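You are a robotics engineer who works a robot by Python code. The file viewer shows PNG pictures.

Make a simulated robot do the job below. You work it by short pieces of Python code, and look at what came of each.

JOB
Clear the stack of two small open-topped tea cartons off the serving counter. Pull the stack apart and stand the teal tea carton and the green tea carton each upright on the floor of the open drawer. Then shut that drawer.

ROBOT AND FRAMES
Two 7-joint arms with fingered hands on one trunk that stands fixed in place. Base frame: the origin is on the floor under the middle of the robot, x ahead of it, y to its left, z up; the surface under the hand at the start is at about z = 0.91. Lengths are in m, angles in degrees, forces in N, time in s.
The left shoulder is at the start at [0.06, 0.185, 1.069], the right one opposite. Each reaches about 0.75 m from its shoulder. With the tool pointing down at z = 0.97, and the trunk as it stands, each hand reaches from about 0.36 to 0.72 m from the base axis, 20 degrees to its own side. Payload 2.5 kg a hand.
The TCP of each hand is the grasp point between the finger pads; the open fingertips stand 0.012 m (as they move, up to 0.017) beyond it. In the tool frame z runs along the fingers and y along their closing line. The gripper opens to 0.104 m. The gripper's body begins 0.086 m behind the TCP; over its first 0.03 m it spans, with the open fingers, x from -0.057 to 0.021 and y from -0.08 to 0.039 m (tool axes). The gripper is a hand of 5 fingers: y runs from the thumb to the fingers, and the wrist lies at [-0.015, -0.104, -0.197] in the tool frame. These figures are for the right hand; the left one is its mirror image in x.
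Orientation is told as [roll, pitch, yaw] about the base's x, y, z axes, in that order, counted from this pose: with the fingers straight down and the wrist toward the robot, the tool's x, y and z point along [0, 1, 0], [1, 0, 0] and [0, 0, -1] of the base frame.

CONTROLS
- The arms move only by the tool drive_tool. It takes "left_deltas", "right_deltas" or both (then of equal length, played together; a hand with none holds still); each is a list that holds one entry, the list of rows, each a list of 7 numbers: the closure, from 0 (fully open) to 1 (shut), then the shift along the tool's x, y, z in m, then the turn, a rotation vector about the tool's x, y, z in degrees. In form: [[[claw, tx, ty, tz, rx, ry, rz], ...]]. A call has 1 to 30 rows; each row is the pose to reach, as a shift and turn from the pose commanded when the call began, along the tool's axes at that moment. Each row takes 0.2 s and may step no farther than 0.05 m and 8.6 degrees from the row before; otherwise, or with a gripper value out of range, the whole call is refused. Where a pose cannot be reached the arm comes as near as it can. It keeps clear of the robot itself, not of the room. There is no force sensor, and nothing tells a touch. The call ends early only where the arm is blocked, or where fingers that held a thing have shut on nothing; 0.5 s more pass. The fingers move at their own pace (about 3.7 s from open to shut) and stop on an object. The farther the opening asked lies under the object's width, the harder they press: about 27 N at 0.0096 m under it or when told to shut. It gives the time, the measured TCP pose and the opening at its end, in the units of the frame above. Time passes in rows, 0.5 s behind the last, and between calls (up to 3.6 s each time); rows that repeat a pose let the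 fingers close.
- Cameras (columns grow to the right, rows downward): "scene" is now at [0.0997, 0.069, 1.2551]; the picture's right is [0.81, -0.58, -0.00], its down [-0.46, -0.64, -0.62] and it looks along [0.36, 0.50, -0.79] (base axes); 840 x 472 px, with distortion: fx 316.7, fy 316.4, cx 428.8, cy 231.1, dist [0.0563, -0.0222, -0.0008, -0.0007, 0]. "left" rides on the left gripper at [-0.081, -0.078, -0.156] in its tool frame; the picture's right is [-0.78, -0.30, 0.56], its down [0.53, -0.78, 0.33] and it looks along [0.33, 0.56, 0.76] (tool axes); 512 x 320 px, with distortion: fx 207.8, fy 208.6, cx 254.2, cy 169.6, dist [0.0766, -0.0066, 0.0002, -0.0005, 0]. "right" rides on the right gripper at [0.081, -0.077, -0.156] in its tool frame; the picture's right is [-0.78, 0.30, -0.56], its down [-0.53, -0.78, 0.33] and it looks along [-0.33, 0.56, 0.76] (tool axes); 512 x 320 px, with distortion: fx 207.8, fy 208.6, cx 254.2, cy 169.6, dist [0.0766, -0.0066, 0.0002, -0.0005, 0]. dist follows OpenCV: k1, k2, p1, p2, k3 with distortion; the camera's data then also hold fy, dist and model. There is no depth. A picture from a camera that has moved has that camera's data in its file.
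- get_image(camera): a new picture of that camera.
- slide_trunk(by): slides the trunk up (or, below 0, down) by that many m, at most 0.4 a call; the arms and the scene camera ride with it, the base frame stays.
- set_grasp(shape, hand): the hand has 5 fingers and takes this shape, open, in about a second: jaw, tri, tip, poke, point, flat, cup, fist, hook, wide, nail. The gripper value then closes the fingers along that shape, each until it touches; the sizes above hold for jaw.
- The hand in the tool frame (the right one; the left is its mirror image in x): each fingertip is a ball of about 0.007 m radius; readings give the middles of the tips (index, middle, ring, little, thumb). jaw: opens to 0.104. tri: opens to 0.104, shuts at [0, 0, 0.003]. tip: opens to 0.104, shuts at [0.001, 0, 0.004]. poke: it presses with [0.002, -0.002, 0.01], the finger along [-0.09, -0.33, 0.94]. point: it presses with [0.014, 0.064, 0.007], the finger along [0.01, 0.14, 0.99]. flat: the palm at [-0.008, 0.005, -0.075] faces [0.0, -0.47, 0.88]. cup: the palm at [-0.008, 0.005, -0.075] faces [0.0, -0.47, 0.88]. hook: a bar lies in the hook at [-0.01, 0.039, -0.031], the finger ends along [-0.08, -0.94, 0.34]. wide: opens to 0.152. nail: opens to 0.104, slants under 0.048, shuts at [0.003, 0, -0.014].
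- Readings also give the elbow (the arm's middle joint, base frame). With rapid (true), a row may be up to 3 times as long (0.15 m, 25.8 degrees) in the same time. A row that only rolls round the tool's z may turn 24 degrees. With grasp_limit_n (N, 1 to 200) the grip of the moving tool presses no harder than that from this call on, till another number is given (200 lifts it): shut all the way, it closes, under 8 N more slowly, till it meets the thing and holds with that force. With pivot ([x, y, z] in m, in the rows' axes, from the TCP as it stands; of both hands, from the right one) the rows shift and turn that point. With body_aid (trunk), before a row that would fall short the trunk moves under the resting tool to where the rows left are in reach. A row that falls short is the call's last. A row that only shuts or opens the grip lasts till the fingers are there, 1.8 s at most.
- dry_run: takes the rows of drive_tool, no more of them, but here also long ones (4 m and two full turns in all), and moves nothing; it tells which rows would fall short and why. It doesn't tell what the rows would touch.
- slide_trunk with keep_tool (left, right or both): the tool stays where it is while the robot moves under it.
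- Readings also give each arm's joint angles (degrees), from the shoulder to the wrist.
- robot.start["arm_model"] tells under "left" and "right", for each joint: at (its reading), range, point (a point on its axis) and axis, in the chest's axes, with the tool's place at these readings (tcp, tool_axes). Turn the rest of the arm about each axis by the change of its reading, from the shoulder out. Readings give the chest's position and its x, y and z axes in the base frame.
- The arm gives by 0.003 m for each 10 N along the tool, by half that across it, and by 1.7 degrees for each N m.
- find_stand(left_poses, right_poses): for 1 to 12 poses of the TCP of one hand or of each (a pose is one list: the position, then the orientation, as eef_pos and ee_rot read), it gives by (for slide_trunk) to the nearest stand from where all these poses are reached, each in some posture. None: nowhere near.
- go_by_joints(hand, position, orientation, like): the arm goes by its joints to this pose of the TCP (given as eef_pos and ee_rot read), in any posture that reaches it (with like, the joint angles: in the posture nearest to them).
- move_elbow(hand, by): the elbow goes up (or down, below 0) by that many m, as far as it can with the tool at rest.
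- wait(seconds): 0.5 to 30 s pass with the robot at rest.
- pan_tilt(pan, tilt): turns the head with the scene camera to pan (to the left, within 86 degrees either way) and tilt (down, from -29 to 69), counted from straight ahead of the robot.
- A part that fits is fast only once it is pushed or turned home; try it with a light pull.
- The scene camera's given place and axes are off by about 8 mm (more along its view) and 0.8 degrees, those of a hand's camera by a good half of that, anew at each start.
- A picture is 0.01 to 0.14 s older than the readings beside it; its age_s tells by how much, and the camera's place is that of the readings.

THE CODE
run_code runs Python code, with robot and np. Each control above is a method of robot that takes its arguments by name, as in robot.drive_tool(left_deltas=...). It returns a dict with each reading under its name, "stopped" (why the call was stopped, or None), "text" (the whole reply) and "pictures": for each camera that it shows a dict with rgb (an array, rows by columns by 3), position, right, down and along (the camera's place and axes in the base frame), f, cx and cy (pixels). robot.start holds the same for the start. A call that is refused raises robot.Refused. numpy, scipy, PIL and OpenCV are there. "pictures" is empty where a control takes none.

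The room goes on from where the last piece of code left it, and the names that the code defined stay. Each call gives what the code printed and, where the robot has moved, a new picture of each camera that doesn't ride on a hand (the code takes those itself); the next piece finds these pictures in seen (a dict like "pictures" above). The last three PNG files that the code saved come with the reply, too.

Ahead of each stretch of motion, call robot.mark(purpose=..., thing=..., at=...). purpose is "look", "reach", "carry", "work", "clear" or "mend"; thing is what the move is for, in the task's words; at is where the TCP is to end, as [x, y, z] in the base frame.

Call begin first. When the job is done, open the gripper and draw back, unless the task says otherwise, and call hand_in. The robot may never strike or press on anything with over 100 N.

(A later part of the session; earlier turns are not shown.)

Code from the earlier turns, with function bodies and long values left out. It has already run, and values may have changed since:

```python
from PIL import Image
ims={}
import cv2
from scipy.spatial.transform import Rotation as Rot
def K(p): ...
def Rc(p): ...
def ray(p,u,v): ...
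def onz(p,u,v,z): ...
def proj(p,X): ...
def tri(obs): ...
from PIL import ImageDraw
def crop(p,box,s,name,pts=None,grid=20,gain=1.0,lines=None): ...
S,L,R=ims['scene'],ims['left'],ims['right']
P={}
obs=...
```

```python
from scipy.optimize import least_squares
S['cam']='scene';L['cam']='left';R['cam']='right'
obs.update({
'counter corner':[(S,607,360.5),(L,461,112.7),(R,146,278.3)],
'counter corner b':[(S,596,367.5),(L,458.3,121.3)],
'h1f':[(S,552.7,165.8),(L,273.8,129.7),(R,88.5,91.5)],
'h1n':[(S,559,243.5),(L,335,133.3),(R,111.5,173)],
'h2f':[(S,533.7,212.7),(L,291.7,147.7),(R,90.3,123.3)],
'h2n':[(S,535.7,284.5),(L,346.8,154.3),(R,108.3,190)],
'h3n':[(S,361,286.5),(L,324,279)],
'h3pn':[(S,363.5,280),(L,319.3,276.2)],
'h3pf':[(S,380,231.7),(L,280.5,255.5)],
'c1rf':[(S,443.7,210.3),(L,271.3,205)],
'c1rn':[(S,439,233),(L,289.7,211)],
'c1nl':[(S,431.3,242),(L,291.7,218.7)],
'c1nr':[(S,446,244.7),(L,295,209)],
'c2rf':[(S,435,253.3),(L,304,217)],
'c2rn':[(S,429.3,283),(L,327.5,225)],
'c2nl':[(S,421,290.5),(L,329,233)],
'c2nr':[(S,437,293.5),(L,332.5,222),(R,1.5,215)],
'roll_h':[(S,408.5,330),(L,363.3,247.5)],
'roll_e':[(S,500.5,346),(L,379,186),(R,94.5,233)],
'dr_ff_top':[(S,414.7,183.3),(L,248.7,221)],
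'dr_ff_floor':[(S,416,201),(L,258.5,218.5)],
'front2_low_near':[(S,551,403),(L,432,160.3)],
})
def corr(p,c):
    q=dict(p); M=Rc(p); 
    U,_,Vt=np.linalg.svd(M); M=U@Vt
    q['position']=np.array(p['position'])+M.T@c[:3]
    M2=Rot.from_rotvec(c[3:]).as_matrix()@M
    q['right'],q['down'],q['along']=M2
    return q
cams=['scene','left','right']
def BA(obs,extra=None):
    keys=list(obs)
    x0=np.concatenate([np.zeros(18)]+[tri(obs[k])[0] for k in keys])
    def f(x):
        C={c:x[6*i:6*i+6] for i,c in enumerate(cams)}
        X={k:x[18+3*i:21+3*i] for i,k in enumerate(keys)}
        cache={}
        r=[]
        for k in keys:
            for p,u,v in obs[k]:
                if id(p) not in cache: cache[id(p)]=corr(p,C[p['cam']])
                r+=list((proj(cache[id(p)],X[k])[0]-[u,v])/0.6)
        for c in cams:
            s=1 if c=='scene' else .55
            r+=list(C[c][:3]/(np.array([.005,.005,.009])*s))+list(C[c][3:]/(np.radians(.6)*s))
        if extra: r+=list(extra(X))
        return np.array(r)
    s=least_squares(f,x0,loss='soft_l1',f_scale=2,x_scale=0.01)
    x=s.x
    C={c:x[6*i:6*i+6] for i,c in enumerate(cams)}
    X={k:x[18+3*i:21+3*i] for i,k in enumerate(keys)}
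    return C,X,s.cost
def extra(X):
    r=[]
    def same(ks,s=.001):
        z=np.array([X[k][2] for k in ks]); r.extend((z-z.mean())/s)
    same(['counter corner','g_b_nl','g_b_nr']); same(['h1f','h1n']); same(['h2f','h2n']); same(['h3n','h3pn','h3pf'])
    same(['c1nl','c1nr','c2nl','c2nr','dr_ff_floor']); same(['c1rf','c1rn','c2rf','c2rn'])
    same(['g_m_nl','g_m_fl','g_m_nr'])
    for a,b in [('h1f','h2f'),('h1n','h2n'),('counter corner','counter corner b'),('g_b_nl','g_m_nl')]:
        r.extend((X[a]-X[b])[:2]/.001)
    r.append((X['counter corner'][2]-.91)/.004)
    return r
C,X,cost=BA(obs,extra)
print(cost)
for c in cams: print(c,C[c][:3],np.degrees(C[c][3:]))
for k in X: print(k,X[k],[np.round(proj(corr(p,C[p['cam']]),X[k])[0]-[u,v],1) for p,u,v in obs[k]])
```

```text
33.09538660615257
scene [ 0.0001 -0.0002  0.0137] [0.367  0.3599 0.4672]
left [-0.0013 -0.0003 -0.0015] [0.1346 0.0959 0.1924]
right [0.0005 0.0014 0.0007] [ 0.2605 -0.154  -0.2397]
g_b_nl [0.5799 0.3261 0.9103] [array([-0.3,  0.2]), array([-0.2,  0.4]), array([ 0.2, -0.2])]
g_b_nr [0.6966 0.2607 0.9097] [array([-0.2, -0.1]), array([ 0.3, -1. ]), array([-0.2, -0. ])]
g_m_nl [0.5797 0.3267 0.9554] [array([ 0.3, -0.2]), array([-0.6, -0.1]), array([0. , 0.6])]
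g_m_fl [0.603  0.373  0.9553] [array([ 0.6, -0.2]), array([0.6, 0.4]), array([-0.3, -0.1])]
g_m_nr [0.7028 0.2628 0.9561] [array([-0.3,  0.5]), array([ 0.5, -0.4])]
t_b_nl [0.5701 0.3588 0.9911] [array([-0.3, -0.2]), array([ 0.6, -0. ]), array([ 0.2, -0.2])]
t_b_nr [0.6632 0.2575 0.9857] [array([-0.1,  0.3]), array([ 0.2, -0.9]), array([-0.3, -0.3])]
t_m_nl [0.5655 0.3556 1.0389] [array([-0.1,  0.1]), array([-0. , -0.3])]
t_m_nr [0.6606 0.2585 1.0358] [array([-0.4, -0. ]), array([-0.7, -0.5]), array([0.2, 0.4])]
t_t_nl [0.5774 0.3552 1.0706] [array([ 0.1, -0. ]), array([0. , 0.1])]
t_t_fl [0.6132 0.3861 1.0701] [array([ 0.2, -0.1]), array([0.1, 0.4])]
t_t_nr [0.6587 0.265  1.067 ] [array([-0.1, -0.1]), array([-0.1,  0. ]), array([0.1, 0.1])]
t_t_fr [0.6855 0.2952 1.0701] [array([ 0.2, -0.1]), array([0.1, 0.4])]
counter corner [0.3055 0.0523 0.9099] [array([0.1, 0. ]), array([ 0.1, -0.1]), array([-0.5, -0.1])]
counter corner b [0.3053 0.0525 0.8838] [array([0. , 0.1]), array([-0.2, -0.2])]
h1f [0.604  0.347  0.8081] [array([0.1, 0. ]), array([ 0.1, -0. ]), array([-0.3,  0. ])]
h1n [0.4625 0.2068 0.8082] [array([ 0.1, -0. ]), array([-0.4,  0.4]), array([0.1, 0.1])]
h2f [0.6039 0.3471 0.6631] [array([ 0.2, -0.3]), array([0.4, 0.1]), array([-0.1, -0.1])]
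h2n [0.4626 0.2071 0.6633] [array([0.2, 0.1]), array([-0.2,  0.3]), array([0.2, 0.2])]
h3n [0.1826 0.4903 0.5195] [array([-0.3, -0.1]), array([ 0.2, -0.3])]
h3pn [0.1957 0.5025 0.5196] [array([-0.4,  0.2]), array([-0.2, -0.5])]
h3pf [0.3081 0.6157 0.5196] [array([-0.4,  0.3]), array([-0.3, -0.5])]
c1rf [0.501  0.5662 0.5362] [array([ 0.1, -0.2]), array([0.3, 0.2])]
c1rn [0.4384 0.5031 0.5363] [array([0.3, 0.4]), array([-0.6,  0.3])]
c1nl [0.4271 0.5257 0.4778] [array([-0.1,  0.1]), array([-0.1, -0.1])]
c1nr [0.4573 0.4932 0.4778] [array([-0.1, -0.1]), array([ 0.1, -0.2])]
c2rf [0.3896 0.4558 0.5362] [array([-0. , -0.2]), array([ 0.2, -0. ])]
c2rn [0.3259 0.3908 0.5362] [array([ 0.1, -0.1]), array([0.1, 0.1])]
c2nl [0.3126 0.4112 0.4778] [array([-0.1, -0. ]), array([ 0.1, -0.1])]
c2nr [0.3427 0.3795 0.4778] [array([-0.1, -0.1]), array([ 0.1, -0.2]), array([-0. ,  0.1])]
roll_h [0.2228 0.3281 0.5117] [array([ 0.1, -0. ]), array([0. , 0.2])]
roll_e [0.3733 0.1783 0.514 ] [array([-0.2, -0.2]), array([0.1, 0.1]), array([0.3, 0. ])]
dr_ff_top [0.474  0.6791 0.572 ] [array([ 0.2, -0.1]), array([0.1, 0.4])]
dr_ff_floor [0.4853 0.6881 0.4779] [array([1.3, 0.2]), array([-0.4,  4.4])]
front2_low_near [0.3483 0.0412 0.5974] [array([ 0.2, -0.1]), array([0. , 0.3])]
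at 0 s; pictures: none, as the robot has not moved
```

```python
Sc,Lc,Rr=corr(S,C['scene']),corr(L,C['left']),corr(R,C['right'])
ang=np.arctan2(*(X['h1f']-X['h1n']+X['h2f']-X['h2n']+X['h3pf']-X['h3n'])[[1,0]]);print('ang',np.degrees(ang))
d=X['h3n']-X['h2n'];print('slide dir',np.degrees(np.arctan2(d[1],d[0])),np.linalg.norm(d[:2]))
ang=np.radians(44.8)
ea=np.array([np.cos(ang),np.sin(ang),0]);eb=np.array([-np.sin(ang),np.cos(ang),0]);ez=np.array([0,0,1.])
ab=lambda p:np.array([p@ea,p@eb,p[2]])
fab=lambda a,b,z:a*ea+b*eb+z*ez
for k in X: print(k,ab(X[k]))
# mug rim
rimL=[(206.5,46.5),(209.7,51),(208.5,57),(204,63),(198,67),(193.3,65),(192.5,61),(195,55),(200,49.3)]
rimS=[(640,6),(650,3.6),(660,4.7),(670,7.5),(677,11),(680,14)]
def f(x):
    r=[]
    for p,pts in((Lc,rimL),(Sc,rimS)):
        for u,v in pts:
            q=onz(p,u,v,x[2]); r.append(np.linalg.norm(q[:2]-x[:2])-x[3])
    return r
s=least_squares(f,[.75,.42,1.0,.04]);print('mug',s.x,np.round(s.fun,4));mug=s.x;print(ab(mug[:3]))
print('mug handle',tri([(Sc,633,9),(Lc,192,67.5)]))
print('bottle base',onz(Sc,706,305,.915),onz(Sc,750,346,.912),onz(Lc,420,59,.912),onz(Lc,406,50,.912),onz(Rr,197,210,.912),onz(Rr,212,224,.912))
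for z in (1.1,1.12,1.14,1.16):print('cap',onz(Rr,270,184,z))
for nm,p,u,v,z in [('front top far outer',Sc,408.5,166,.589),('front top far inner',Sc,413.3,166,.589),('front top near outer',Lc,399,307.7,.589),('front top near inner',Lc,401,301.5,.589),
  ('near side inner',Lc,383,285,.572),('near side inner2',Lc,413,159.5,.572),('far side inner',Sc,540,199.5,.572),('near side S',Sc,548,384,.572),('floor far',Sc,530,216,.478),('floor far R',Rr,40,107.5,.478),('floor L',Lc,283,146,.478),('floor L',Lc,258.5,218.5,.478)]:
    print(nm,ab(onz(p,u,v,z)))
```

```text
ang 44.8110053747783
slide dir 134.6723662920579 0.3982290642608172
g_b_nl [ 0.6413 -0.1773  0.9103]
g_b_nr [ 0.678  -0.3059  0.9097]
g_m_nl [ 0.6415 -0.1766  0.9554]
g_m_fl [ 0.6907 -0.1603  0.9553]
g_m_nr [ 0.6838 -0.3087  0.9561]
t_b_nl [ 0.6573 -0.1471  0.9911]
t_b_nr [ 0.652  -0.2846  0.9857]
t_m_nl [ 0.6519 -0.1462  1.0389]
t_m_nr [ 0.6509 -0.282   1.0358]
t_t_nl [ 0.66   -0.1548  1.0706]
t_t_fl [ 0.7071 -0.1581  1.0701]
t_t_nr [ 0.6542 -0.2761  1.067 ]
t_t_fr [ 0.6944 -0.2736  1.0701]
counter corner [ 0.2536 -0.1782  0.9099]
counter corner b [ 0.2536 -0.1779  0.8838]
h1f [ 0.6731 -0.1794  0.8081]
h1n [ 0.4739 -0.1792  0.8082]
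h2f [ 0.6731 -0.1792  0.6631]
h2n [ 0.4742 -0.179   0.6633]
h3n [0.475  0.2192 0.5195]
h3pn [0.493  0.2186 0.5196]
h3pf [0.6525 0.2198 0.5196]
c1rf [0.7545 0.0487 0.5362]
c1rn [0.6655 0.048  0.5363]
c1nl [0.6734 0.0721 0.4778]
c1nr [0.672  0.0277 0.4778]
c2rf [0.5976 0.0488 0.5362]
c2rn [0.5066 0.0477 0.5362]
c2nl [0.5115 0.0715 0.4778]
c2nr [0.5106 0.0279 0.4778]
roll_h [0.3893 0.0759 0.5117]
roll_e [ 0.3905 -0.1365  0.514 ]
dr_ff_top [0.8148 0.1479 0.572 ]
dr_ff_floor [0.8292 0.1463 0.4779]
front2_low_near [ 0.2762 -0.2163  0.5974]
mug [0.8887 0.4178 1.0017 0.0422] [-0.0013 -0.0002  0.0045  0.0019 -0.0024 -0.0047  0.0021  0.0048  0.0027 -0.0028  0.003   0.0012 -0.0019 -0.0034 -0.0033]
[ 0.925  -0.3298  1.0017]
mug handle (array([0.8911, 0.4672, 0.9958]), [array([ 1.5, -1.2]), array([0.3, 0.9])])
bottle base [0.4398 0.0293 0.915 ] [ 0.4341 -0.0191  0.912 ] [0.4336 0.0248 0.912 ] [0.4702 0.0252 0.912 ] [0.4419 0.028  0.912 ] [ 0.4306 -0.0144  0.912 ]
cap [ 0.4686 -0.0123  1.1   ]
cap [ 0.4546 -0.0006  1.12  ]
cap [0.4406 0.0111 1.14  ]
cap [0.4266 0.0228 1.16  ]
front top far outer [0.8687 0.1789 0.589 ]
front top far inner [0.8714 0.1643 0.589 ]
front top near outer [0.2755 0.18   0.589 ]
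front top near inner [0.2741 0.1644 0.589 ]
near side inner [0.3162 0.1491 0.572 ]
near side inner2 [ 0.3179 -0.2232  0.572 ]
far side inner [ 0.8122 -0.2222  0.572 ]
near side S [ 0.3139 -0.22    0.572 ]
floor far [ 0.8293 -0.2176  0.478 ]
floor far R [ 0.8315 -0.0853  0.478 ]
floor L [ 0.8416 -0.2519  0.478 ]
floor L [0.8351 0.1269 0.478 ]
at 0 s; pictures: none, as the robot has not moved
```

```python
R0=np.array([[0,1,0],[1,0,0],[0,0,-1.]]).T
def rpy2R(e): return Rot.from_euler('xyz',e,degrees=True).as_matrix()@R0
def R2rpy(M): return Rot.from_matrix(M@R0.T).as_euler('xyz',degrees=True)
def ori(yaw,lean=0,tilt=0): return Rot.from_euler('z',yaw,degrees=True).as_matrix()@R0@Rot.from_euler('x',-tilt,degrees=True).as_matrix()@Rot.from_euler('y',-lean,degrees=True).as_matrix()
AM=robot.start['arm_model']['left']
chestp=np.array(robot.start['chest position']);chestR=np.array(robot.start['chest axes']).T
def FK(q,m=AM,dz=0):
    T=np.eye(4);pts=[]
    for i in range(7):
        ax=np.array(m['axis'][i]);ax/=np.linalg.norm(ax);p=np.array(m['point'][i])
        pts.append(T[:3,:3]@p+T[:3,3])
        Ri=Rot.from_rotvec(ax*np.radians(q[i]-m['at'][i])).as_matrix()
        Ti=np.eye(4);Ti[:3,:3]=Ri;Ti[:3,3]=p-Ri@p;T=T@Ti
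    p=T[:3,:3]@np.array(m['tcp'])+T[:3,3];M=T[:3,:3]@np.array(m['tool_axes']).T
    W=lambda x:chestR@x+chestp+[0,0,dz]
    return W(p),chestR@M,[W(x) for x in pts]
rng_=np.array(AM['range'])
def IK(p,M,q0,w=2e-5):
    def f(q):
        a,B,_=FK(q); return np.concatenate([a-p,0.2*Rot.from_matrix(B@M.T).as_rotvec(),w*(q-q0)])
    s=least_squares(f,np.clip(q0,rng_[:,0]+.1,rng_[:,1]-.1),bounds=(rng_[:,0],rng_[:,1]))
    return s.x,np.linalg.norm(s.fun[:6])
cur={'p':np.array(robot.start['left_eef_pos']),'R':rpy2R(robot.start['left_ee_rot']),'g':0.0}
def rows_of(poses):
    return [[float(g)]+list(map(float,cur['R'].T@(p-cur['p'])))+list(map(float,Rot.from_matrix(cur['R'].T@M).as_rotvec(degrees=True))) for p,M,g in poses]
lean=15
Ot,Og,Od=ori(43,lean),ori(61,lean),ori(44.8,lean)
plan=[(fab(.68,-.215,1.13),Ot,0),(fab(.68,-.22,1.025),Ot,0),(fab(.68,-.22,1.06),Ot,0),(fab(.64,-.06,1.05),Od,0),(fab(.61,-.06,.8),Od,0),(fab(.61,-.075,.513),Od,0),(fab(.61,-.06,.8),Od,0),(fab(.64,-.08,1.03),Od,0),
(fab(.684,-.233,1.04),Og,0),(fab(.684,-.238,.945),Og,0),(fab(.684,-.233,.98),Og,0),(fab(.6,-.06,.97),Od,0),(fab(.5,-.06,.75),Od,0),(fab(.495,-.075,.513),Od,0),(fab(.495,-.06,.65),Od,0),
(fab(.5,.28,.65),ori(-30,0,15),0),(fab(.52,.28,.52),ori(-45,0,15),0),(fab(.52,-.13,.52),ori(-45,0,15),0)]
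q=np.array(AM['at']);pp,MM=cur['p'],cur['R']
for p,M,g in plan:
    rv=Rot.from_matrix(M@MM.T).as_rotvec()
    for t in np.linspace(0,1,7)[1:]:
        q,e=IK(pp+(p-pp)*t,Rot.from_rotvec(rv*t).as_matrix()@MM,q)
    pp,MM=p,M
    print(ab(p),np.round(q),round(e,4),'elbow',ab(FK(q)[2][3]))
r=robot.dry_run(left_deltas=[rows_of(plan[:15])]);print(r['text'])
```

```text
[ 0.68  -0.215  1.13 ] [-61. 147.  90.  40.  74. -80.  53.] 0.0158 elbow [0.4126 0.0347 1.1819]
[ 0.68  -0.22   1.025] [-66. 143.  75.  51.  81. -70.  62.] 0.0 elbow [0.426  0.0469 1.1551]
[ 0.68 -0.22  1.06] [-64. 146.  76.  43.  83. -73.  57.] 0.0 elbow [0.4181 0.0329 1.1687]
[ 0.64 -0.06  1.05] [-50. 110.  74.  87.  76. -83.  64.] 0.0 elbow [0.4096 0.2031 1.1339]
[ 0.61 -0.06  0.8 ] [-66. 103.  44. 105.  48. -49.  99.] 0.0 elbow [0.4089 0.2209 1.0853]
[ 0.61  -0.075  0.513] [-66. 129.  -0.  99.   5. -21. 170.] 0.184 elbow [0.437  0.1211 1.1193]
[ 0.61 -0.06  0.8 ] [-45. 145. -12. 105.  19. -18. 171.] 0.0 elbow [0.4042 0.0819 1.2088]
[ 0.64 -0.08  1.03] [-17. 138.   5.  88. 112. -45.  65.] 0.0 elbow [0.354  0.1615 1.2558]
[ 0.684 -0.233  1.04 ] [-66. 147.  76.  51.  72. -78.  83.] 0.0147 elbow [0.4204 0.0277 1.1598]
[ 0.684 -0.238  0.945] [-66. 147.  54.  59.  81. -62.  95.] 0.0129 elbow [0.4231 0.0288 1.1527]
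[ 0.684 -0.233  0.98 ] [-66. 147.  62.  55.  79. -69.  89.] 0.0092 elbow [0.4221 0.0281 1.1552]
[ 0.6  -0.06  0.97] [-46. 101.  60. 107.  70. -76.  77.] 0.0 elbow [0.3968 0.2363 1.1069]
[ 0.5  -0.06  0.75] [-66. 106.  28. 127.  23. -59. 132.] 0.0 elbow [0.4132 0.2127 1.0858]
[ 0.495 -0.075  0.513] [-66. 126.  -0. 111.   2. -28. 170.] 0.1712 elbow [0.4358 0.1352 1.1144]
[ 0.495 -0.06   0.65 ] [-66. 133.   2. 116.   8. -41. 172.] 0.0451 elbow [0.4374 0.1029 1.1251]
[0.5  0.28 0.65] [ -66.   97.  -42.   77. -103.  -69.  172.] 0.0704 elbow [0.3794 0.2641 1.0619]
[0.52 0.28 0.52] [  25.   64. -147.   44.  -95.  -69.  172.] 0.0993 elbow [0.3687 0.2285 0.9432]
[ 0.52 -0.13  0.52] [  57.   41. -136.   59.  -90.  -31.  172.] 0.0501 elbow [0.4116 0.0856 0.9398]
left hand would fall short: row 1, 2, 6, 7, 9, 10, 11, 14, 15 (row 1: joint 2 at its end (1 is at the shoulder); short by 0.031 m and 3.0 degrees; another posture of the arm reaches the last pose; with body_aid the robot looks for a place from which the rows are in reach)
left fingertips at the last pose, as now bent (base frame): [[0.439, 0.341, 0.649], [0.428, 0.353, 0.644], [0.416, 0.366, 0.644], [0.401, 0.378, 0.658], [0.351, 0.263, 0.649]]
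at 0 s; pictures: scene
```

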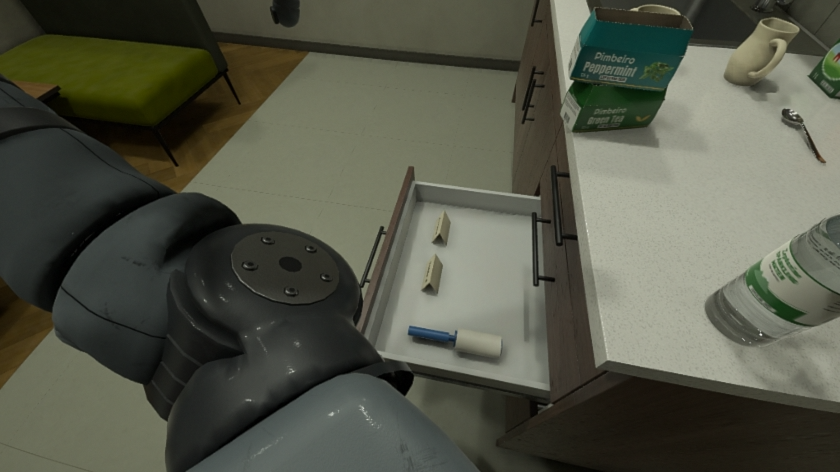

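```python
def fastFK(q,m=AM):
    Rm=np.eye(3);t=np.zeros(3);pts=[];axs=[]
    for i in range(7):
        ax=_AX[i];p=_PT[i]
        pts.append(Rm@p+t);axs.append(Rm@ax)
        th=np.radians(q[i]-m['at'][i]);Kx=_KX[i]
        Ri=np.eye(3)+np.sin(th)*Kx+(1-np.cos(th))*Kx@Kx
        t=t+Rm@(p-Ri@p);Rm=Rm@Ri
    return chestR@(Rm@_TCP+t)+chestp,chestR@Rm@_TA,np.array(pts)@chestR.T+chestp,np.array(axs)@chestR.T
_AX=np.array(AM['axis']);_AX/=np.linalg.norm(_AX,axis=1)[:,None];_PT=np.array(AM['point']);_TCP=np.array(AM['tcp']);_TA=Rot.from_matrix(np.array(AM['tool_axes']).T).as_matrix()
_KX=[np.array([[0,-a[2],a[1]],[a[2],0,-a[0]],[-a[1],a[0],0]]) for a in _AX]
def dls(p,M,q,n=40,center=0.):
    q=np.array(q,float)
    for it in range(n):
        a,B,pts,axs=fastFK(q)
        e=np.concatenate([p-a,.2*Rot.from_matrix(M@B.T).as_rotvec()])
        if np.linalg.norm(e)<1e-4 and it>0:break
        J=np.vstack([np.cross(axs,a-pts).T,.2*axs.T])
        Jp=J.T@np.linalg.inv(J@J.T+1e-4*np.eye(6))
        dq=np.degrees(Jp@e)
        if center and it==0:
            mid=rng_.mean(1);h=(rng_[:,1]-rng_[:,0])/2
            dq+=(np.eye(7)-Jp@J)@(-center*((q-mid)/h)**3)
        dq*=min(1,15/np.abs(dq).max())
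        q=np.clip(q+dq,rng_[:,0],rng_[:,1])
    return q,np.linalg.norm(e)
def follow(q,plan,center=10,verbose=False):
    pp,MM=fastFK(q)[:2];worst=0;mar=999;tot=0
    for p,M,g in plan:
        rv=Rot.from_matrix(M@MM.T).as_rotvec();n=max(2,int(np.linalg.norm(p-pp)/.03),int(np.degrees(np.linalg.norm(rv))/6))
        ew=0
        for t in np.linspace(0,1,n+1)[1:]:
            q2,e=dls(pp+(p-pp)*t,Rot.from_rotvec(rv*t).as_matrix()@MM,q,center=center);tot+=np.abs(q2-q).sum();q=q2
            ew=max(ew,e);mar=min(mar,(q-rng_[:,0]).min(),(rng_[:,1]-q).min())
        worst=max(worst,ew);pp,MM=p,M
        if verbose:print(ab(p),np.round(q),round(ew,4),'elbow',ab(fastFK(q)[2][3]))
    return worst,mar,tot
rs=np.random.RandomState(0);sols=[]
for i in range(300):
    q,e=dls(plan[0][0],plan[0][1],rs.uniform(rng_[:,0],rng_[:,1]),n=80)
    if e<2e-4 and all(np.abs(q-s).max()>20 for s in sols): sols.append(q)
for q in sorted(sols,key=lambda q:(q[5]>0,q[2])):
    print(np.round(q),'elbow',ab(fastFK(q)[2][3]),np.round(follow(q,plan[1:15]),3),np.round(follow(q,plan[1:]),3))
```

```text
at 0 s; pictures: none, as the robot has not moved
```

```python
p0,M0,pts,axs=fastFK(AM['at']);print(p0,pts, M0.T@(pts[5]-p0), M0.T@axs[6])
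wr=M0.T@(pts[5]-p0);sh=pts[1]
for q4 in (2,10,20,30,40,50,60):
    q=np.array(AM['at']);q[3]=q4;P_=fastFK(q)[2];print(q4,np.linalg.norm(P_[5]-P_[1]))
for p,M,g in plan: print(ab(p),np.linalg.norm(p+M@wr-sh))
res=[dls(plan[0][0],plan[0][1],rs.uniform(rng_[:,0],rng_[:,1]),n=80) for i in range(30)]
print(sorted([round(e,5) for q,e in res]))
```

```text
[0.2149 0.3141 1.1703] [[ 0.0603  0.1249  1.0679]
 [ 0.0603  0.1851  1.0679]
 [ 0.0195  0.2473  1.0999]
 [-0.0645  0.3913  1.191 ]
 [-0.0126  0.3808  1.2562]
 [ 0.1099  0.3285  1.3673]
 [ 0.1431  0.3287  1.3235]] [ 0.015  -0.1045 -0.1973] [ 0.     -0.6019 -0.7986]
2 0.5255905785052248
10 0.5264622162762774
20 0.5239484899496577
30 0.5174504452899489
40 0.5070176546543802
50 0.49272972523067204
60 0.4746957137458441
[ 0.68  -0.215  1.13 ] 0.5298253417420294
[ 0.68  -0.22   1.025] 0.4917997595526068
[ 0.68 -0.22  1.06] 0.5031482488373423
[ 0.64 -0.06  1.05] 0.40829716857620163
[ 0.61 -0.06  0.8 ] 0.3520888341238022
[ 0.61  -0.075  0.513] 0.5056355188960097
[ 0.61 -0.06  0.8 ] 0.3520888341238022
[ 0.64 -0.08  1.03] 0.4050762609830117
[ 0.684 -0.233  1.04 ] 0.5118562976367915
[ 0.684 -0.238  0.945] 0.49371550564206096
[ 0.684 -0.233  0.98 ] 0.49652854964214416
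[ 0.6  -0.06  0.97] 0.3445475369493776
[ 0.5  -0.06  0.75] 0.27125077693405325
[ 0.495 -0.075  0.513] 0.43870239010226064
[ 0.495 -0.06   0.65 ] 0.3280524107137092
[0.5  0.28 0.65] 0.521848734434708
[0.52 0.28 0.52] 0.6292809319661223
[ 0.52 -0.13  0.52] 0.5316925808660131
[np.float64(0.00222), np.float64(0.00222), np.float64(0.00222), np.float64(0.00222), np.float64(0.00222), np.float64(0.00222), np.float64(0.00224), np.float64(0.00224), np.float64(0.00224), np.float64(0.00224), np.float64(0.09213), np.float64(0.09282), np.float64(0.09284), np.float64(0.09324), np.float64(0.09372), np.float64(0.0941), np.float64(0.09479), np.float64(0.09482), np.float64(0.12116), np.float64(0.12119), np.float64(0.12126), np.float64(0.12139), np.float64(0.1241), np.float64(0.15258), np.float64(0.27387), np.float64(0.48121), np.float64(0.67907), np.float64(0.69172), np.float64(0.74521), np.float64(0.7877)]
at 0 s; pictures: none, as the robot has not moved
```

```python
plan=[(fab(.68,-.13,1.115),Ot,0),(fab(.68,-.22,1.025),Ot,0),(fab(.68,-.22,1.05),Ot,0),(fab(.65,-.06,1.05),Od,0),(fab(.61,-.04,.8),Od,0),(fab(.61,-.075,.513),Od,0),(fab(.61,-.05,.8),Od,0),(fab(.635,-.07,1.0),Og,0),
(fab(.66,-.15,1.03),Og,0),(fab(.684,-.238,.945),Og,0),(fab(.684,-.233,.97),Og,0),(fab(.6,-.06,.96),Od,0),(fab(.5,-.06,.75),Od,0),(fab(.495,-.075,.513),Od,0),(fab(.495,-.06,.65),Od,0)]
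sols=[]
for i in range(300):
    q,e=dls(plan[0][0],plan[0][1],rs.uniform(rng_[:,0],rng_[:,1]),n=80)
    if e<2e-4 and all(np.abs(q-s).max()>20 for s in sols): sols.append(q)
for q in sorted(sols,key=lambda q:(q[5]>0,q[2])):
    print(np.round(q),'elbow',ab(fastFK(q)[2][3]),np.round(follow(q,plan[1:15]),3))
```

```text
[ 143.   37. -147.   51.  117.  -65.   48.] elbow [0.3859 0.0946 1.2352] [   0.       6.11  1890.638]
[ 135.   43. -122.   51.   96.  -75.   50.] elbow [0.4055 0.1022 1.2061] [   0.      12.762 1839.215]
[124.  46. -97.  51.  79. -83.  50.] elbow [0.4201 0.0983 1.1784] [   0.      12.166 1797.124]
[115.  46. -77.  51.  66. -89.  48.] elbow [0.4288 0.0884 1.157 ] [   0.      11.395 1776.368]
[106.  43. -54.  51.  50. -96.  44.] elbow [0.4347 0.0703 1.1352] [   0.       9.902 1776.743]
[  98.   36.  -30.   51.   30. -102.   37.] elbow [0.4354 0.0414 1.1154] [   0.       6.432 1802.691]
[  94.   25.   -2.   51.    1. -105.   24.] elbow [ 0.4252 -0.003   1.1047] [   0.008    0.    1718.732]
[  95.   15.   18.   51.  -22. -103.   14.] elbow [ 0.4089 -0.0371  1.1108] [   0.008    0.    1564.907]
[-38. 142.  37.  51. 113. -67.  48.] elbow [0.3894 0.0968 1.2306] [   0.384    0.    1866.576]
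[101.   5.  43.  51. -49. -96.   4.] elbow [ 0.3837 -0.0675  1.1349] [   0.       0.    1565.694]
[-49. 135.  66.  51.  91. -77.  51.] elbow [0.4106 0.1021 1.1973] [   0.384    0.    1842.598]
[116.  -3.  80.  51. -86. -80.  -3.] elbow [ 0.3475 -0.0778  1.1909] [   0.001    0.    1636.398]
[-66. 134. 105.  51.  64. -90.  48.] elbow [0.4295 0.0871 1.1551] [   0.384    0.    1880.275]
[ 130.   -2.  110.   51. -116.  -66.   -0.] elbow [ 0.3308 -0.0546  1.2348] [   0.003    0.    1705.507]
[ 138.    3.  130.   51. -140.  -58.    7.] elbow [ 0.3281 -0.0251  1.2584] [   0.005    0.    1763.414]
[ 143.    9.  147.   51. -161.  -54.   15.] elbow [0.3323 0.0037 1.2697] [   0.008    0.    1822.298]
[ 143.   37. -147.   51.  -63.   65. -132.] elbow [0.3859 0.0945 1.2352] [   0.065    0.    1978.207]
[ 130.   45. -111.   51.  -91.   78. -129.] elbow [0.4123 0.1017 1.1942] [   0.065    0.    1906.834]
[ 121.   46.  -90.   51. -106.   85. -131.] elbow [0.4236 0.0953 1.1705] [   0.065    0.    1878.856]
[ 110.   45.  -66.   51. -122.   93. -134.] elbow [0.4321 0.0808 1.1464] [   0.065    0.    1878.649]
[  97.   36.  -29.   51. -152.  102. -144.] elbow [0.4352 0.0393 1.1145] [   0.065    0.    1900.217]
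[  95.   17.   15.   51.  162.  104. -165.] elbow [ 0.4119 -0.0319  1.109 ] [   0.068    0.    1757.05 ]
[ -37.  142.   35.   51.  -65.   66. -132.] elbow [0.3875 0.0957 1.2332] [   0.467    0.    2019.852]
[ -44.  137.   55.   51.  -82.   74. -130.] elbow [0.4034 0.1019 1.2097] [   0.467    0.    2001.137]
[ -56.  134.   82.   51. -100.   83. -130.] elbow [0.4195 0.0986 1.1796] [   0.467    0.    2016.886]
[ -66.  134.  105.   51. -115.   90. -132.] elbow [0.4293 0.0875 1.1556] [   0.467    0.    2036.555]
[ 140.    5.  138.   51.   31.   56. -170.] elbow [ 0.3292 -0.013   1.2643] [   0.077    0.    1971.566]
at 0 s; pictures: none, as the robot has not moved
```

```python
pre=fab(.67,-.09,1.15)
qp,e=dls(pre,Ot,[124,50,-97,60,79,-83,50]);print(qp,e,pre,R2rpy(Ot))
q0=np.array(AM['at'])
for t in np.linspace(0,1,11):
    p,M,pts,_=fastFK(q0+(qp-q0)*t);print(round(t,1),p,ab(p),np.round(R2rpy(M)),'wrist',pts[5],'elbow',pts[3])
follow(qp,plan,verbose=True)
```

```text
[129.8299  49.0783 -96.2308  51.7541  78.9674 -88.6599  45.9413] 6.03316032976214e-06 [0.5388 0.4082 1.15  ] [-15.   0.  43.]
0.0 [0.2149 0.3141 1.1703] [0.3738 0.0715 1.1703] [ 0. -0.  0.] wrist [0.1099 0.3285 1.3673] elbow [-0.0645  0.3913  1.191 ]
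0.1 [0.2364 0.352  1.169 ] [0.4158 0.0832 1.169 ] [-12.  -4.   6.] wrist [0.1132 0.394  1.3509] elbow [-0.051   0.4156  1.1559]
0.2 [0.2647 0.3843 1.1579] [0.4586 0.0862 1.1579] [-22.  -5.  11.] wrist [0.1307 0.4482 1.3254] elbow [-0.028   0.4344  1.1253]
0.3 [0.3003 0.4069 1.1407] [0.4998 0.0771 1.1407] [-30.  -3.  15.] wrist [0.1623 0.4873 1.2974] elbow [0.0026 0.4474 1.1016]
0.4 [0.3416 0.4179 1.1216] [0.5369 0.0558 1.1216] [-36.   0.  17.] wrist [0.2048 0.5094 1.2732] elbow [0.0385 0.4542 1.0868]
0.5 [0.3855 0.4183 1.1045] [0.5683 0.0252 1.1045] [-38.   4.  19.] wrist [0.2534 0.5145 1.2573] elbow [0.0769 0.4549 1.082 ]
0.6 [0.4284 0.4116 1.0924] [ 0.5939 -0.0098  1.0924] [-38.   8.  21.] wrist [0.3025 0.5046 1.2522] elbow [0.1147 0.4495 1.0874]
0.7 [0.4671 0.4027 1.088 ] [ 0.6152 -0.0434  1.088 ] [-34.  10.  24.] wrist [0.3468 0.4829 1.2586] elbow [0.1491 0.4384 1.1025]
0.8 [0.4997 0.3969 1.0938] [ 0.6343 -0.0705  1.0938] [-28.  10.  29.] wrist [0.3824 0.4534 1.2758] elbow [0.1775 0.4221 1.1259]
0.9 [0.5244 0.3983 1.1133] [ 0.6527 -0.0869  1.1133] [-21.   7.  36.] wrist [0.4066 0.4197 1.3023] elbow [0.1979 0.4011 1.1555]
1.0 [0.5388 0.4082 1.15  ] [ 0.67 -0.09  1.15] [-15.  -0.  43.] wrist [0.4177 0.3849 1.3367] elbow [0.209  0.3761 1.1891]
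[ 0.68  -0.13   1.115] [122.  46. -93.  51.  76. -84.  50.] 0.0 elbow [0.422  0.0968 1.1741]
[ 0.68  -0.22   1.025] [107.  38. -89.  51.  70. -75.  61.] 0.0 elbow [0.4317 0.0444 1.1348]
[ 0.68 -0.22  1.05] [109.  35. -86.  45.  69. -78.  57.] 0.0 elbow [0.427  0.0337 1.1441]
[ 0.65 -0.06  1.05] [110.  69. -80.  84.  69. -88.  60.] 0.0001 elbow [0.421  0.1894 1.1096]
[ 0.61 -0.04  0.8 ] [ 73.  84. -90. 106.  47. -53.  90.] 0.0 elbow [0.3936 0.2454 1.0544]
[ 0.61  -0.075  0.513] [ 36.  39. -80.  41.  10. -19. 115.] 0.0001 elbow [0.3761 0.1034 0.8893]
[ 0.61 -0.05  0.8 ] [ 50.  81. -63. 105.  46. -57.  87.] 0.0001 elbow [0.3951 0.2407 1.0371]
[ 0.635 -0.07   1.   ] [  80.   65.  -50.   95.   50. -102.   80.] 0.0 elbow [0.4319 0.1678 1.0574]
[ 0.66 -0.15  1.03] [  90.   46.  -56.   73.   42. -102.   75.] 0.0001 elbow [0.4433 0.0771 1.0806]
[ 0.684 -0.238  0.945] [ 86.  29. -62.  49.  37. -85.  78.] 0.0001 elbow [0.429  0.0006 1.0613]
[ 0.684 -0.233  0.97 ] [ 89.  30. -61.  49.  37. -87.  76.] 0.0 elbow [0.4291 0.0007 1.0737]
[ 0.6  -0.06  0.96] [ 71.  79. -51. 108.  62. -85.  73.] 0.0001 elbow [0.4053 0.2278 1.0579]
[ 0.5  -0.06  0.75] [ 41.  81. -70. 127.  24. -66. 114.] 0.0 elbow [0.3904 0.245  1.0266]
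[ 0.495 -0.075  0.513] [ 19.  46. -70.  76.  -9. -43. 128.] 0.0 elbow [0.3523 0.1673 0.8807]
[ 0.495 -0.06   0.65 ] [ 18.  68. -60. 112.   7. -59. 118.] 0.0 elbow [0.377  0.2298 0.959 ]
at 0 s; pictures: none, as the robot has not moved
```

```python
pre=fab(.67,-.065,1.145)
qp,e=dls(pre,Ot,[120,52,-80,60,70,-92,50]);print(qp,e)
robot.mark(purpose='reach',thing='teal tea carton',at=[float(v) for v in fab(.68,-.22,1.025)])
r=robot.go_by_joints(hand='left',position=[float(v) for v in pre],orientation=[float(v) for v in R2rpy(Ot)],like=[float(v) for v in qp])
print(r['text'])
cur.update(p=pre,R=Ot)
def snap(c):
    p=robot.get_image(camera=c)['pictures'][c];p['cam']=c;return p
L1=snap('left');S1=snap('scene');R1=snap('right')
crop(L1,(0,0,512,320),3,'a.png',grid=20,gain=1.2)
```

```text
[122.842   53.8228 -80.2671  56.1795  69.3317 -94.2916  43.8624] 4.7828173234878784e-05
Traceback (most recent call last):
  File "code11", line 5, in <module>
    r=robot.go_by_joints(hand='left',position=[float(v) for v in pre],orientation=[float(v) for v in R2rpy(Ot)],like=[float(v) for v in qp])
Refused: it found no way there; nothing moved
at 0 s; pictures: scene
```

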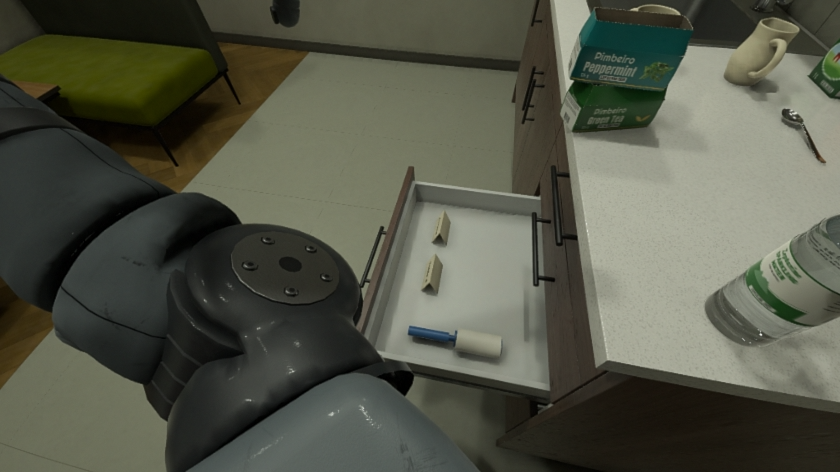

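```python
def jpath(q0,q1):
    return np.array([fastFK(q0+(q1-q0)*t)[0] for t in np.linspace(0,1,21)])
print('refused one sag',pre[2]-jpath(q0,qp)[:,2].min())
for a_,b_,z_ in [(.67,-.065,1.145),(.67,-.04,1.12),(.67,-.04,1.10),(.66,-.02,1.12),(.67,-.03,1.08)]:
  for seed in ([120,52,-80,60,70,-92,50],[130,50,-97,60,79,-83,50],[140,48,-115,60,95,-78,50]):
    p=fab(a_,b_,z_);q,e=dls(p,Ot,seed);J=jpath(q0,q)
    print((a_,b_,z_),np.round(q),round(e,4),'sag',round(z_-J[:,2].min(),3),'at',ab(J[J[:,2].argmin()]),'min b',round((J@eb).min(),3))
```

```text
refused one sag 0.04661093934764349
(0.67, -0.065, 1.145) [123.  54. -80.  56.  69. -94.  44.] 0.0 sag 0.047 at [ 0.62   -0.0052  1.0984] min b -0.065
(0.67, -0.065, 1.145) [132.  54. -98.  56.  80. -89.  45.] 0.0 sag 0.057 at [ 0.6109 -0.0264  1.0878] min b -0.067
(0.67, -0.065, 1.145) [ 142.   52. -118.   56.   92.  -82.   46.] 0.0 sag 0.069 at [ 0.5976 -0.056   1.0757] min b -0.08
(0.67, -0.04, 1.12) [120.  62. -80.  65.  70. -93.  45.] 0.0 sag 0.031 at [0.6231 0.0038 1.0888] min b -0.04
(0.67, -0.04, 1.12) [132.  62. -99.  65.  79. -88.  47.] 0.0 sag 0.041 at [ 0.6162 -0.0155  1.0792] min b -0.041
(0.67, -0.04, 1.12) [ 144.   59. -120.   65.   89.  -81.   47.] 0.0 sag 0.051 at [ 0.5943 -0.0339  1.0685] min b -0.055
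(0.67, -0.04, 1.1) [118.  64. -80.  69.  71. -91.  47.] 0.0 sag 0.022 at [ 0.6309 -0.0055  1.0779] min b -0.04
(0.67, -0.04, 1.1) [130.  64. -99.  69.  78. -86.  49.] 0.0 sag 0.031 at [ 0.6139 -0.0124  1.0689] min b -0.04
(0.67, -0.04, 1.1) [ 143.   62. -121.   69.   88.  -79.   50.] 0.0 sag 0.041 at [ 0.6038 -0.041   1.0587] min b -0.053
(0.66, -0.02, 1.12) [121.  66. -79.  69.  71. -95.  45.] 0.0 sag 0.029 at [0.6126 0.02   1.0912] min b -0.02
(0.66, -0.02, 1.12) [134.  66. -98.  69.  78. -90.  47.] 0.0 sag 0.038 at [0.6071 0.0016 1.0822] min b -0.021
(0.66, -0.02, 1.12) [ 148.   64. -120.   69.   87.  -83.   47.] 0.0 sag 0.048 at [ 0.5869 -0.0175  1.0723] min b -0.036
(0.67, -0.03, 1.08) [115.  68. -80.  74.  71. -89.  48.] 0.0 sag 0.013 at [ 0.6393 -0.0059  1.0665] min b -0.03
(0.67, -0.03, 1.08) [ 129.   68. -100.   74.   78.  -84.   50.] 0.0 sag 0.022 at [ 0.6235 -0.0116  1.0581] min b -0.03
(0.67, -0.03, 1.08) [ 143.   66. -121.   74.   86.  -78.   50.] 0.0 sag 0.031 at [ 0.6153 -0.0368  1.0492] min b -0.041
at 0 s; pictures: none, as the robot has not moved
```

```python
def snap(c):
    p=robot.get_image(camera=c)['pictures'][c];p['cam']=c;return p
fl=lambda v:[float(x) for x in v]
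pre=fab(.675,-.06,1.11)
qp,e=dls(pre,Ot,[116,58,-76,63,67,-92,46]);print(qp,e,pre[2]-jpath(q0,qp)[:,2].min())
robot.mark(purpose='reach',thing='teal tea carton',at=fl(fab(.68,-.22,1.025)))
r=robot.go_by_joints(hand='left',position=fl(pre),orientation=fl(R2rpy(Ot)),like=fl(qp))
print(r['text'])
cur.update(p=pre,R=Ot)
L1=snap('left');S1=snap('scene');R1=snap('right')
crop(L1,(0,0,512,320),3,'a.png',grid=20,gain=1.2)
```

```text
[115.6861  59.0463 -75.7669  63.6362  67.7975 -92.3758  46.263 ] 6.65553071635927e-05 0.026119363200713952
t: 3.7
left_eef_pos: [0.5209, 0.4319, 1.1099]
left_ee_rot: [-14.9, 0.1, 42.9]
left_gripper_width: 0.1035
left_shape: jaw
left_fingertips: [[-0.0057, 0.058, 0.0032], [0.0112, 0.0589, 0.0039], [0.0278, 0.0593, -0.0003], [0.0432, 0.0574, -0.0192], [0.0, -0.0589, 0.0012]]
left_joint angles: [113.0, 59.3, -70.7, 65.4, 65.4, -94.5, 46.3]
left_elbow: [0.1982, 0.4052, 1.1323]
right_eef_pos: [0.3797, 0.0475, 1.184]
right_ee_rot: [-0.1, 0.0, 0.1]
right_gripper_width: 0.1037
right_shape: jaw
right_fingertips: [[0.0054, 0.0577, 0.0031], [-0.011, 0.0579, 0.0043], [-0.028, 0.059, -0.0003], [-0.0431, 0.0568, -0.0193], [0.0008, -0.0594, 0.0028]]
right_joint angles: [136.5, 6.7, -76.0, 77.2, -83.9, 106.6, -107.4]
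right_elbow: [0.2439, -0.1974, 1.268]
trunk travel left (down, up): [-0.624, 0.226]
chest position: [0.0043, 0.0023, 1.0679]
chest axes: [[1.0, 0.0, -0.0035], [0.0, 1.0, -0.0021], [0.0035, 0.0021, 1.0]]
head pan, tilt: [54.5, 51.7]
at 4 s; pictures: scene, a.png
```

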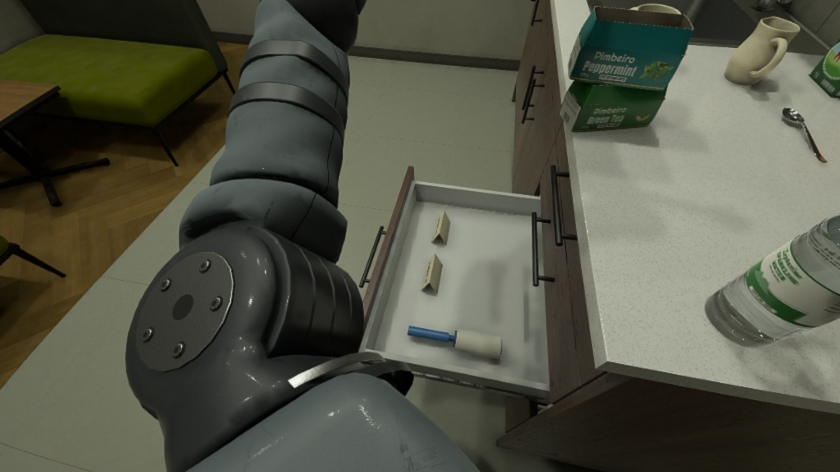

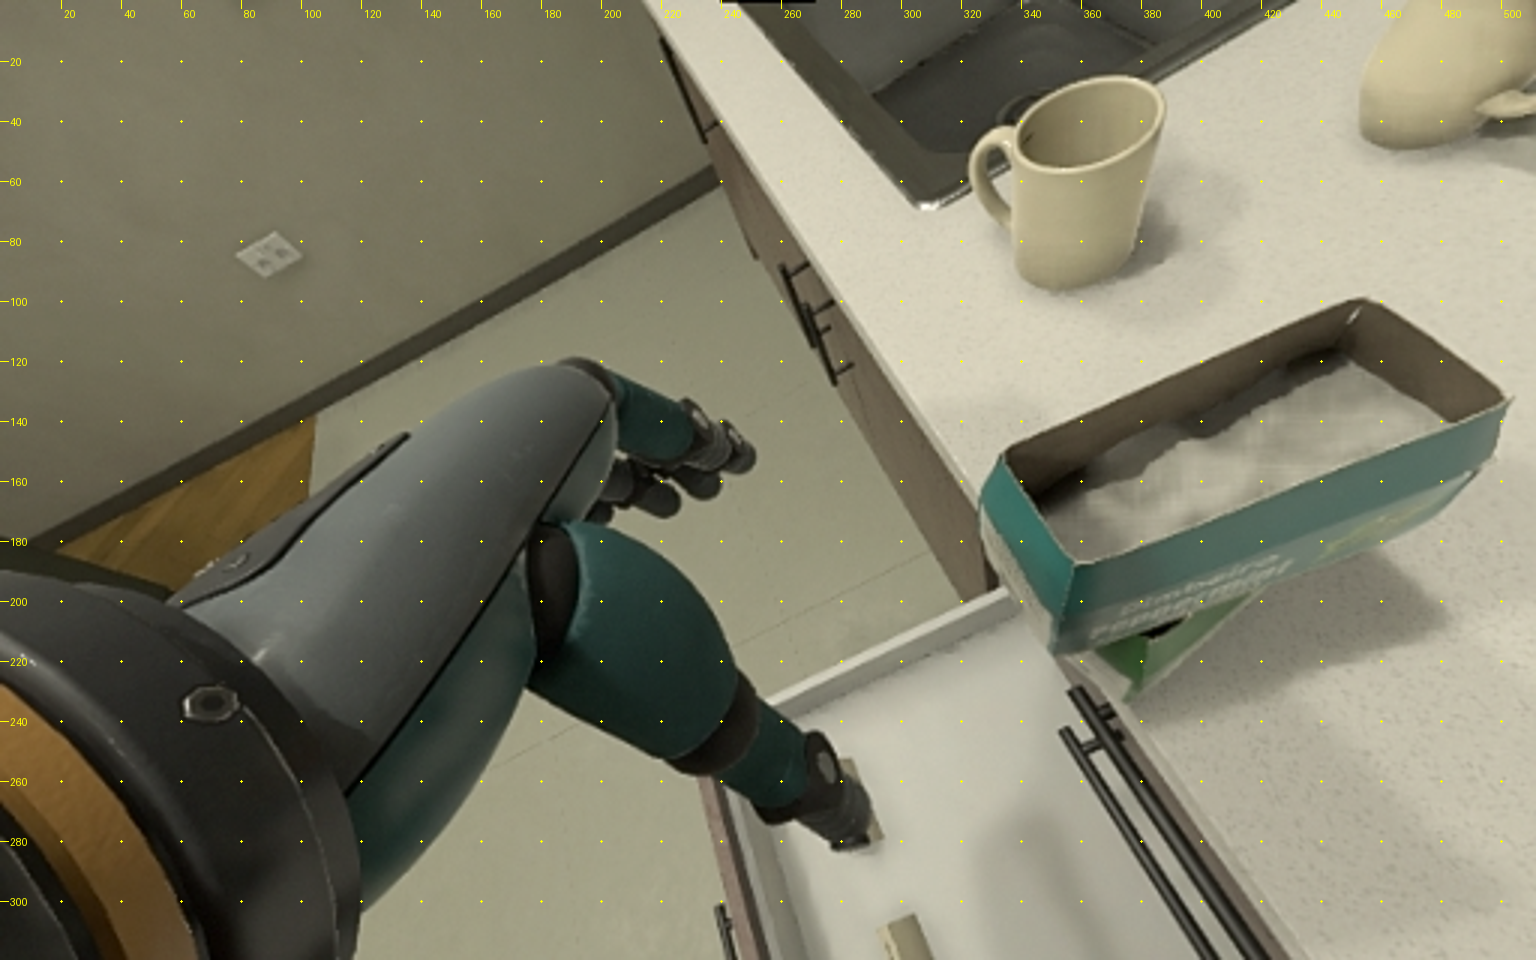

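```python
L1c=corr(L1,C['left'])
pts=proj(L1c,np.array(list(X.values())))
crop(L1,(315,90,512,245),7,'a.png',grid=10,gain=1.2,pts=pts)
crop(L1,(225,185,430,320),7,'b.png',grid=10,gain=1.1,pts=pts)
for k,p in zip(X,pts):print(k,np.round(p,1))
```

```text
g_b_nl [377.2 236.2]
g_b_nr [445.9 178.3]
g_m_nl [381.1 229.2]
g_m_fl [347.  202.4]
g_m_nr [458.9 158.9]
t_b_nl [353.3 220.4]
t_b_nr [473.9 176.3]
t_m_nl [357.5 213.4]
t_m_nr [500.3 155.2]
t_t_nl [362.9 192.1]
t_t_fl [338.4 154.8]
t_t_nr [511.9 136.2]
t_t_fr [465.1 106.7]
counter corner [-319.  -561.7]
counter corner b [439.7 411.2]
h1f [360.3 230.9]
h1n [456.7 372.5]
h2f [356.5 243.8]
h2n [423.4 348.3]
h3n [261.4 390.2]
h3pn [259.3 380.4]
h3pf [242.4 309.8]
c1rf [276.2 254.4]
c1rn [287.4 283.3]
c1nl [283.7 284. ]
c1nr [295.7 279.2]
c2rf [297.  309.4]
c2rn [313.1 351.1]
c2nl [307.  347.1]
c2nr [321.1 341.9]
roll_h [328.8 420.6]
roll_e [416.5 390.3]
dr_ff_top [241.4 247.3]
dr_ff_floor [250.2 247.3]
front2_low_near [548.8 507.5]
at 4 s; pictures: a.png, b.png
```

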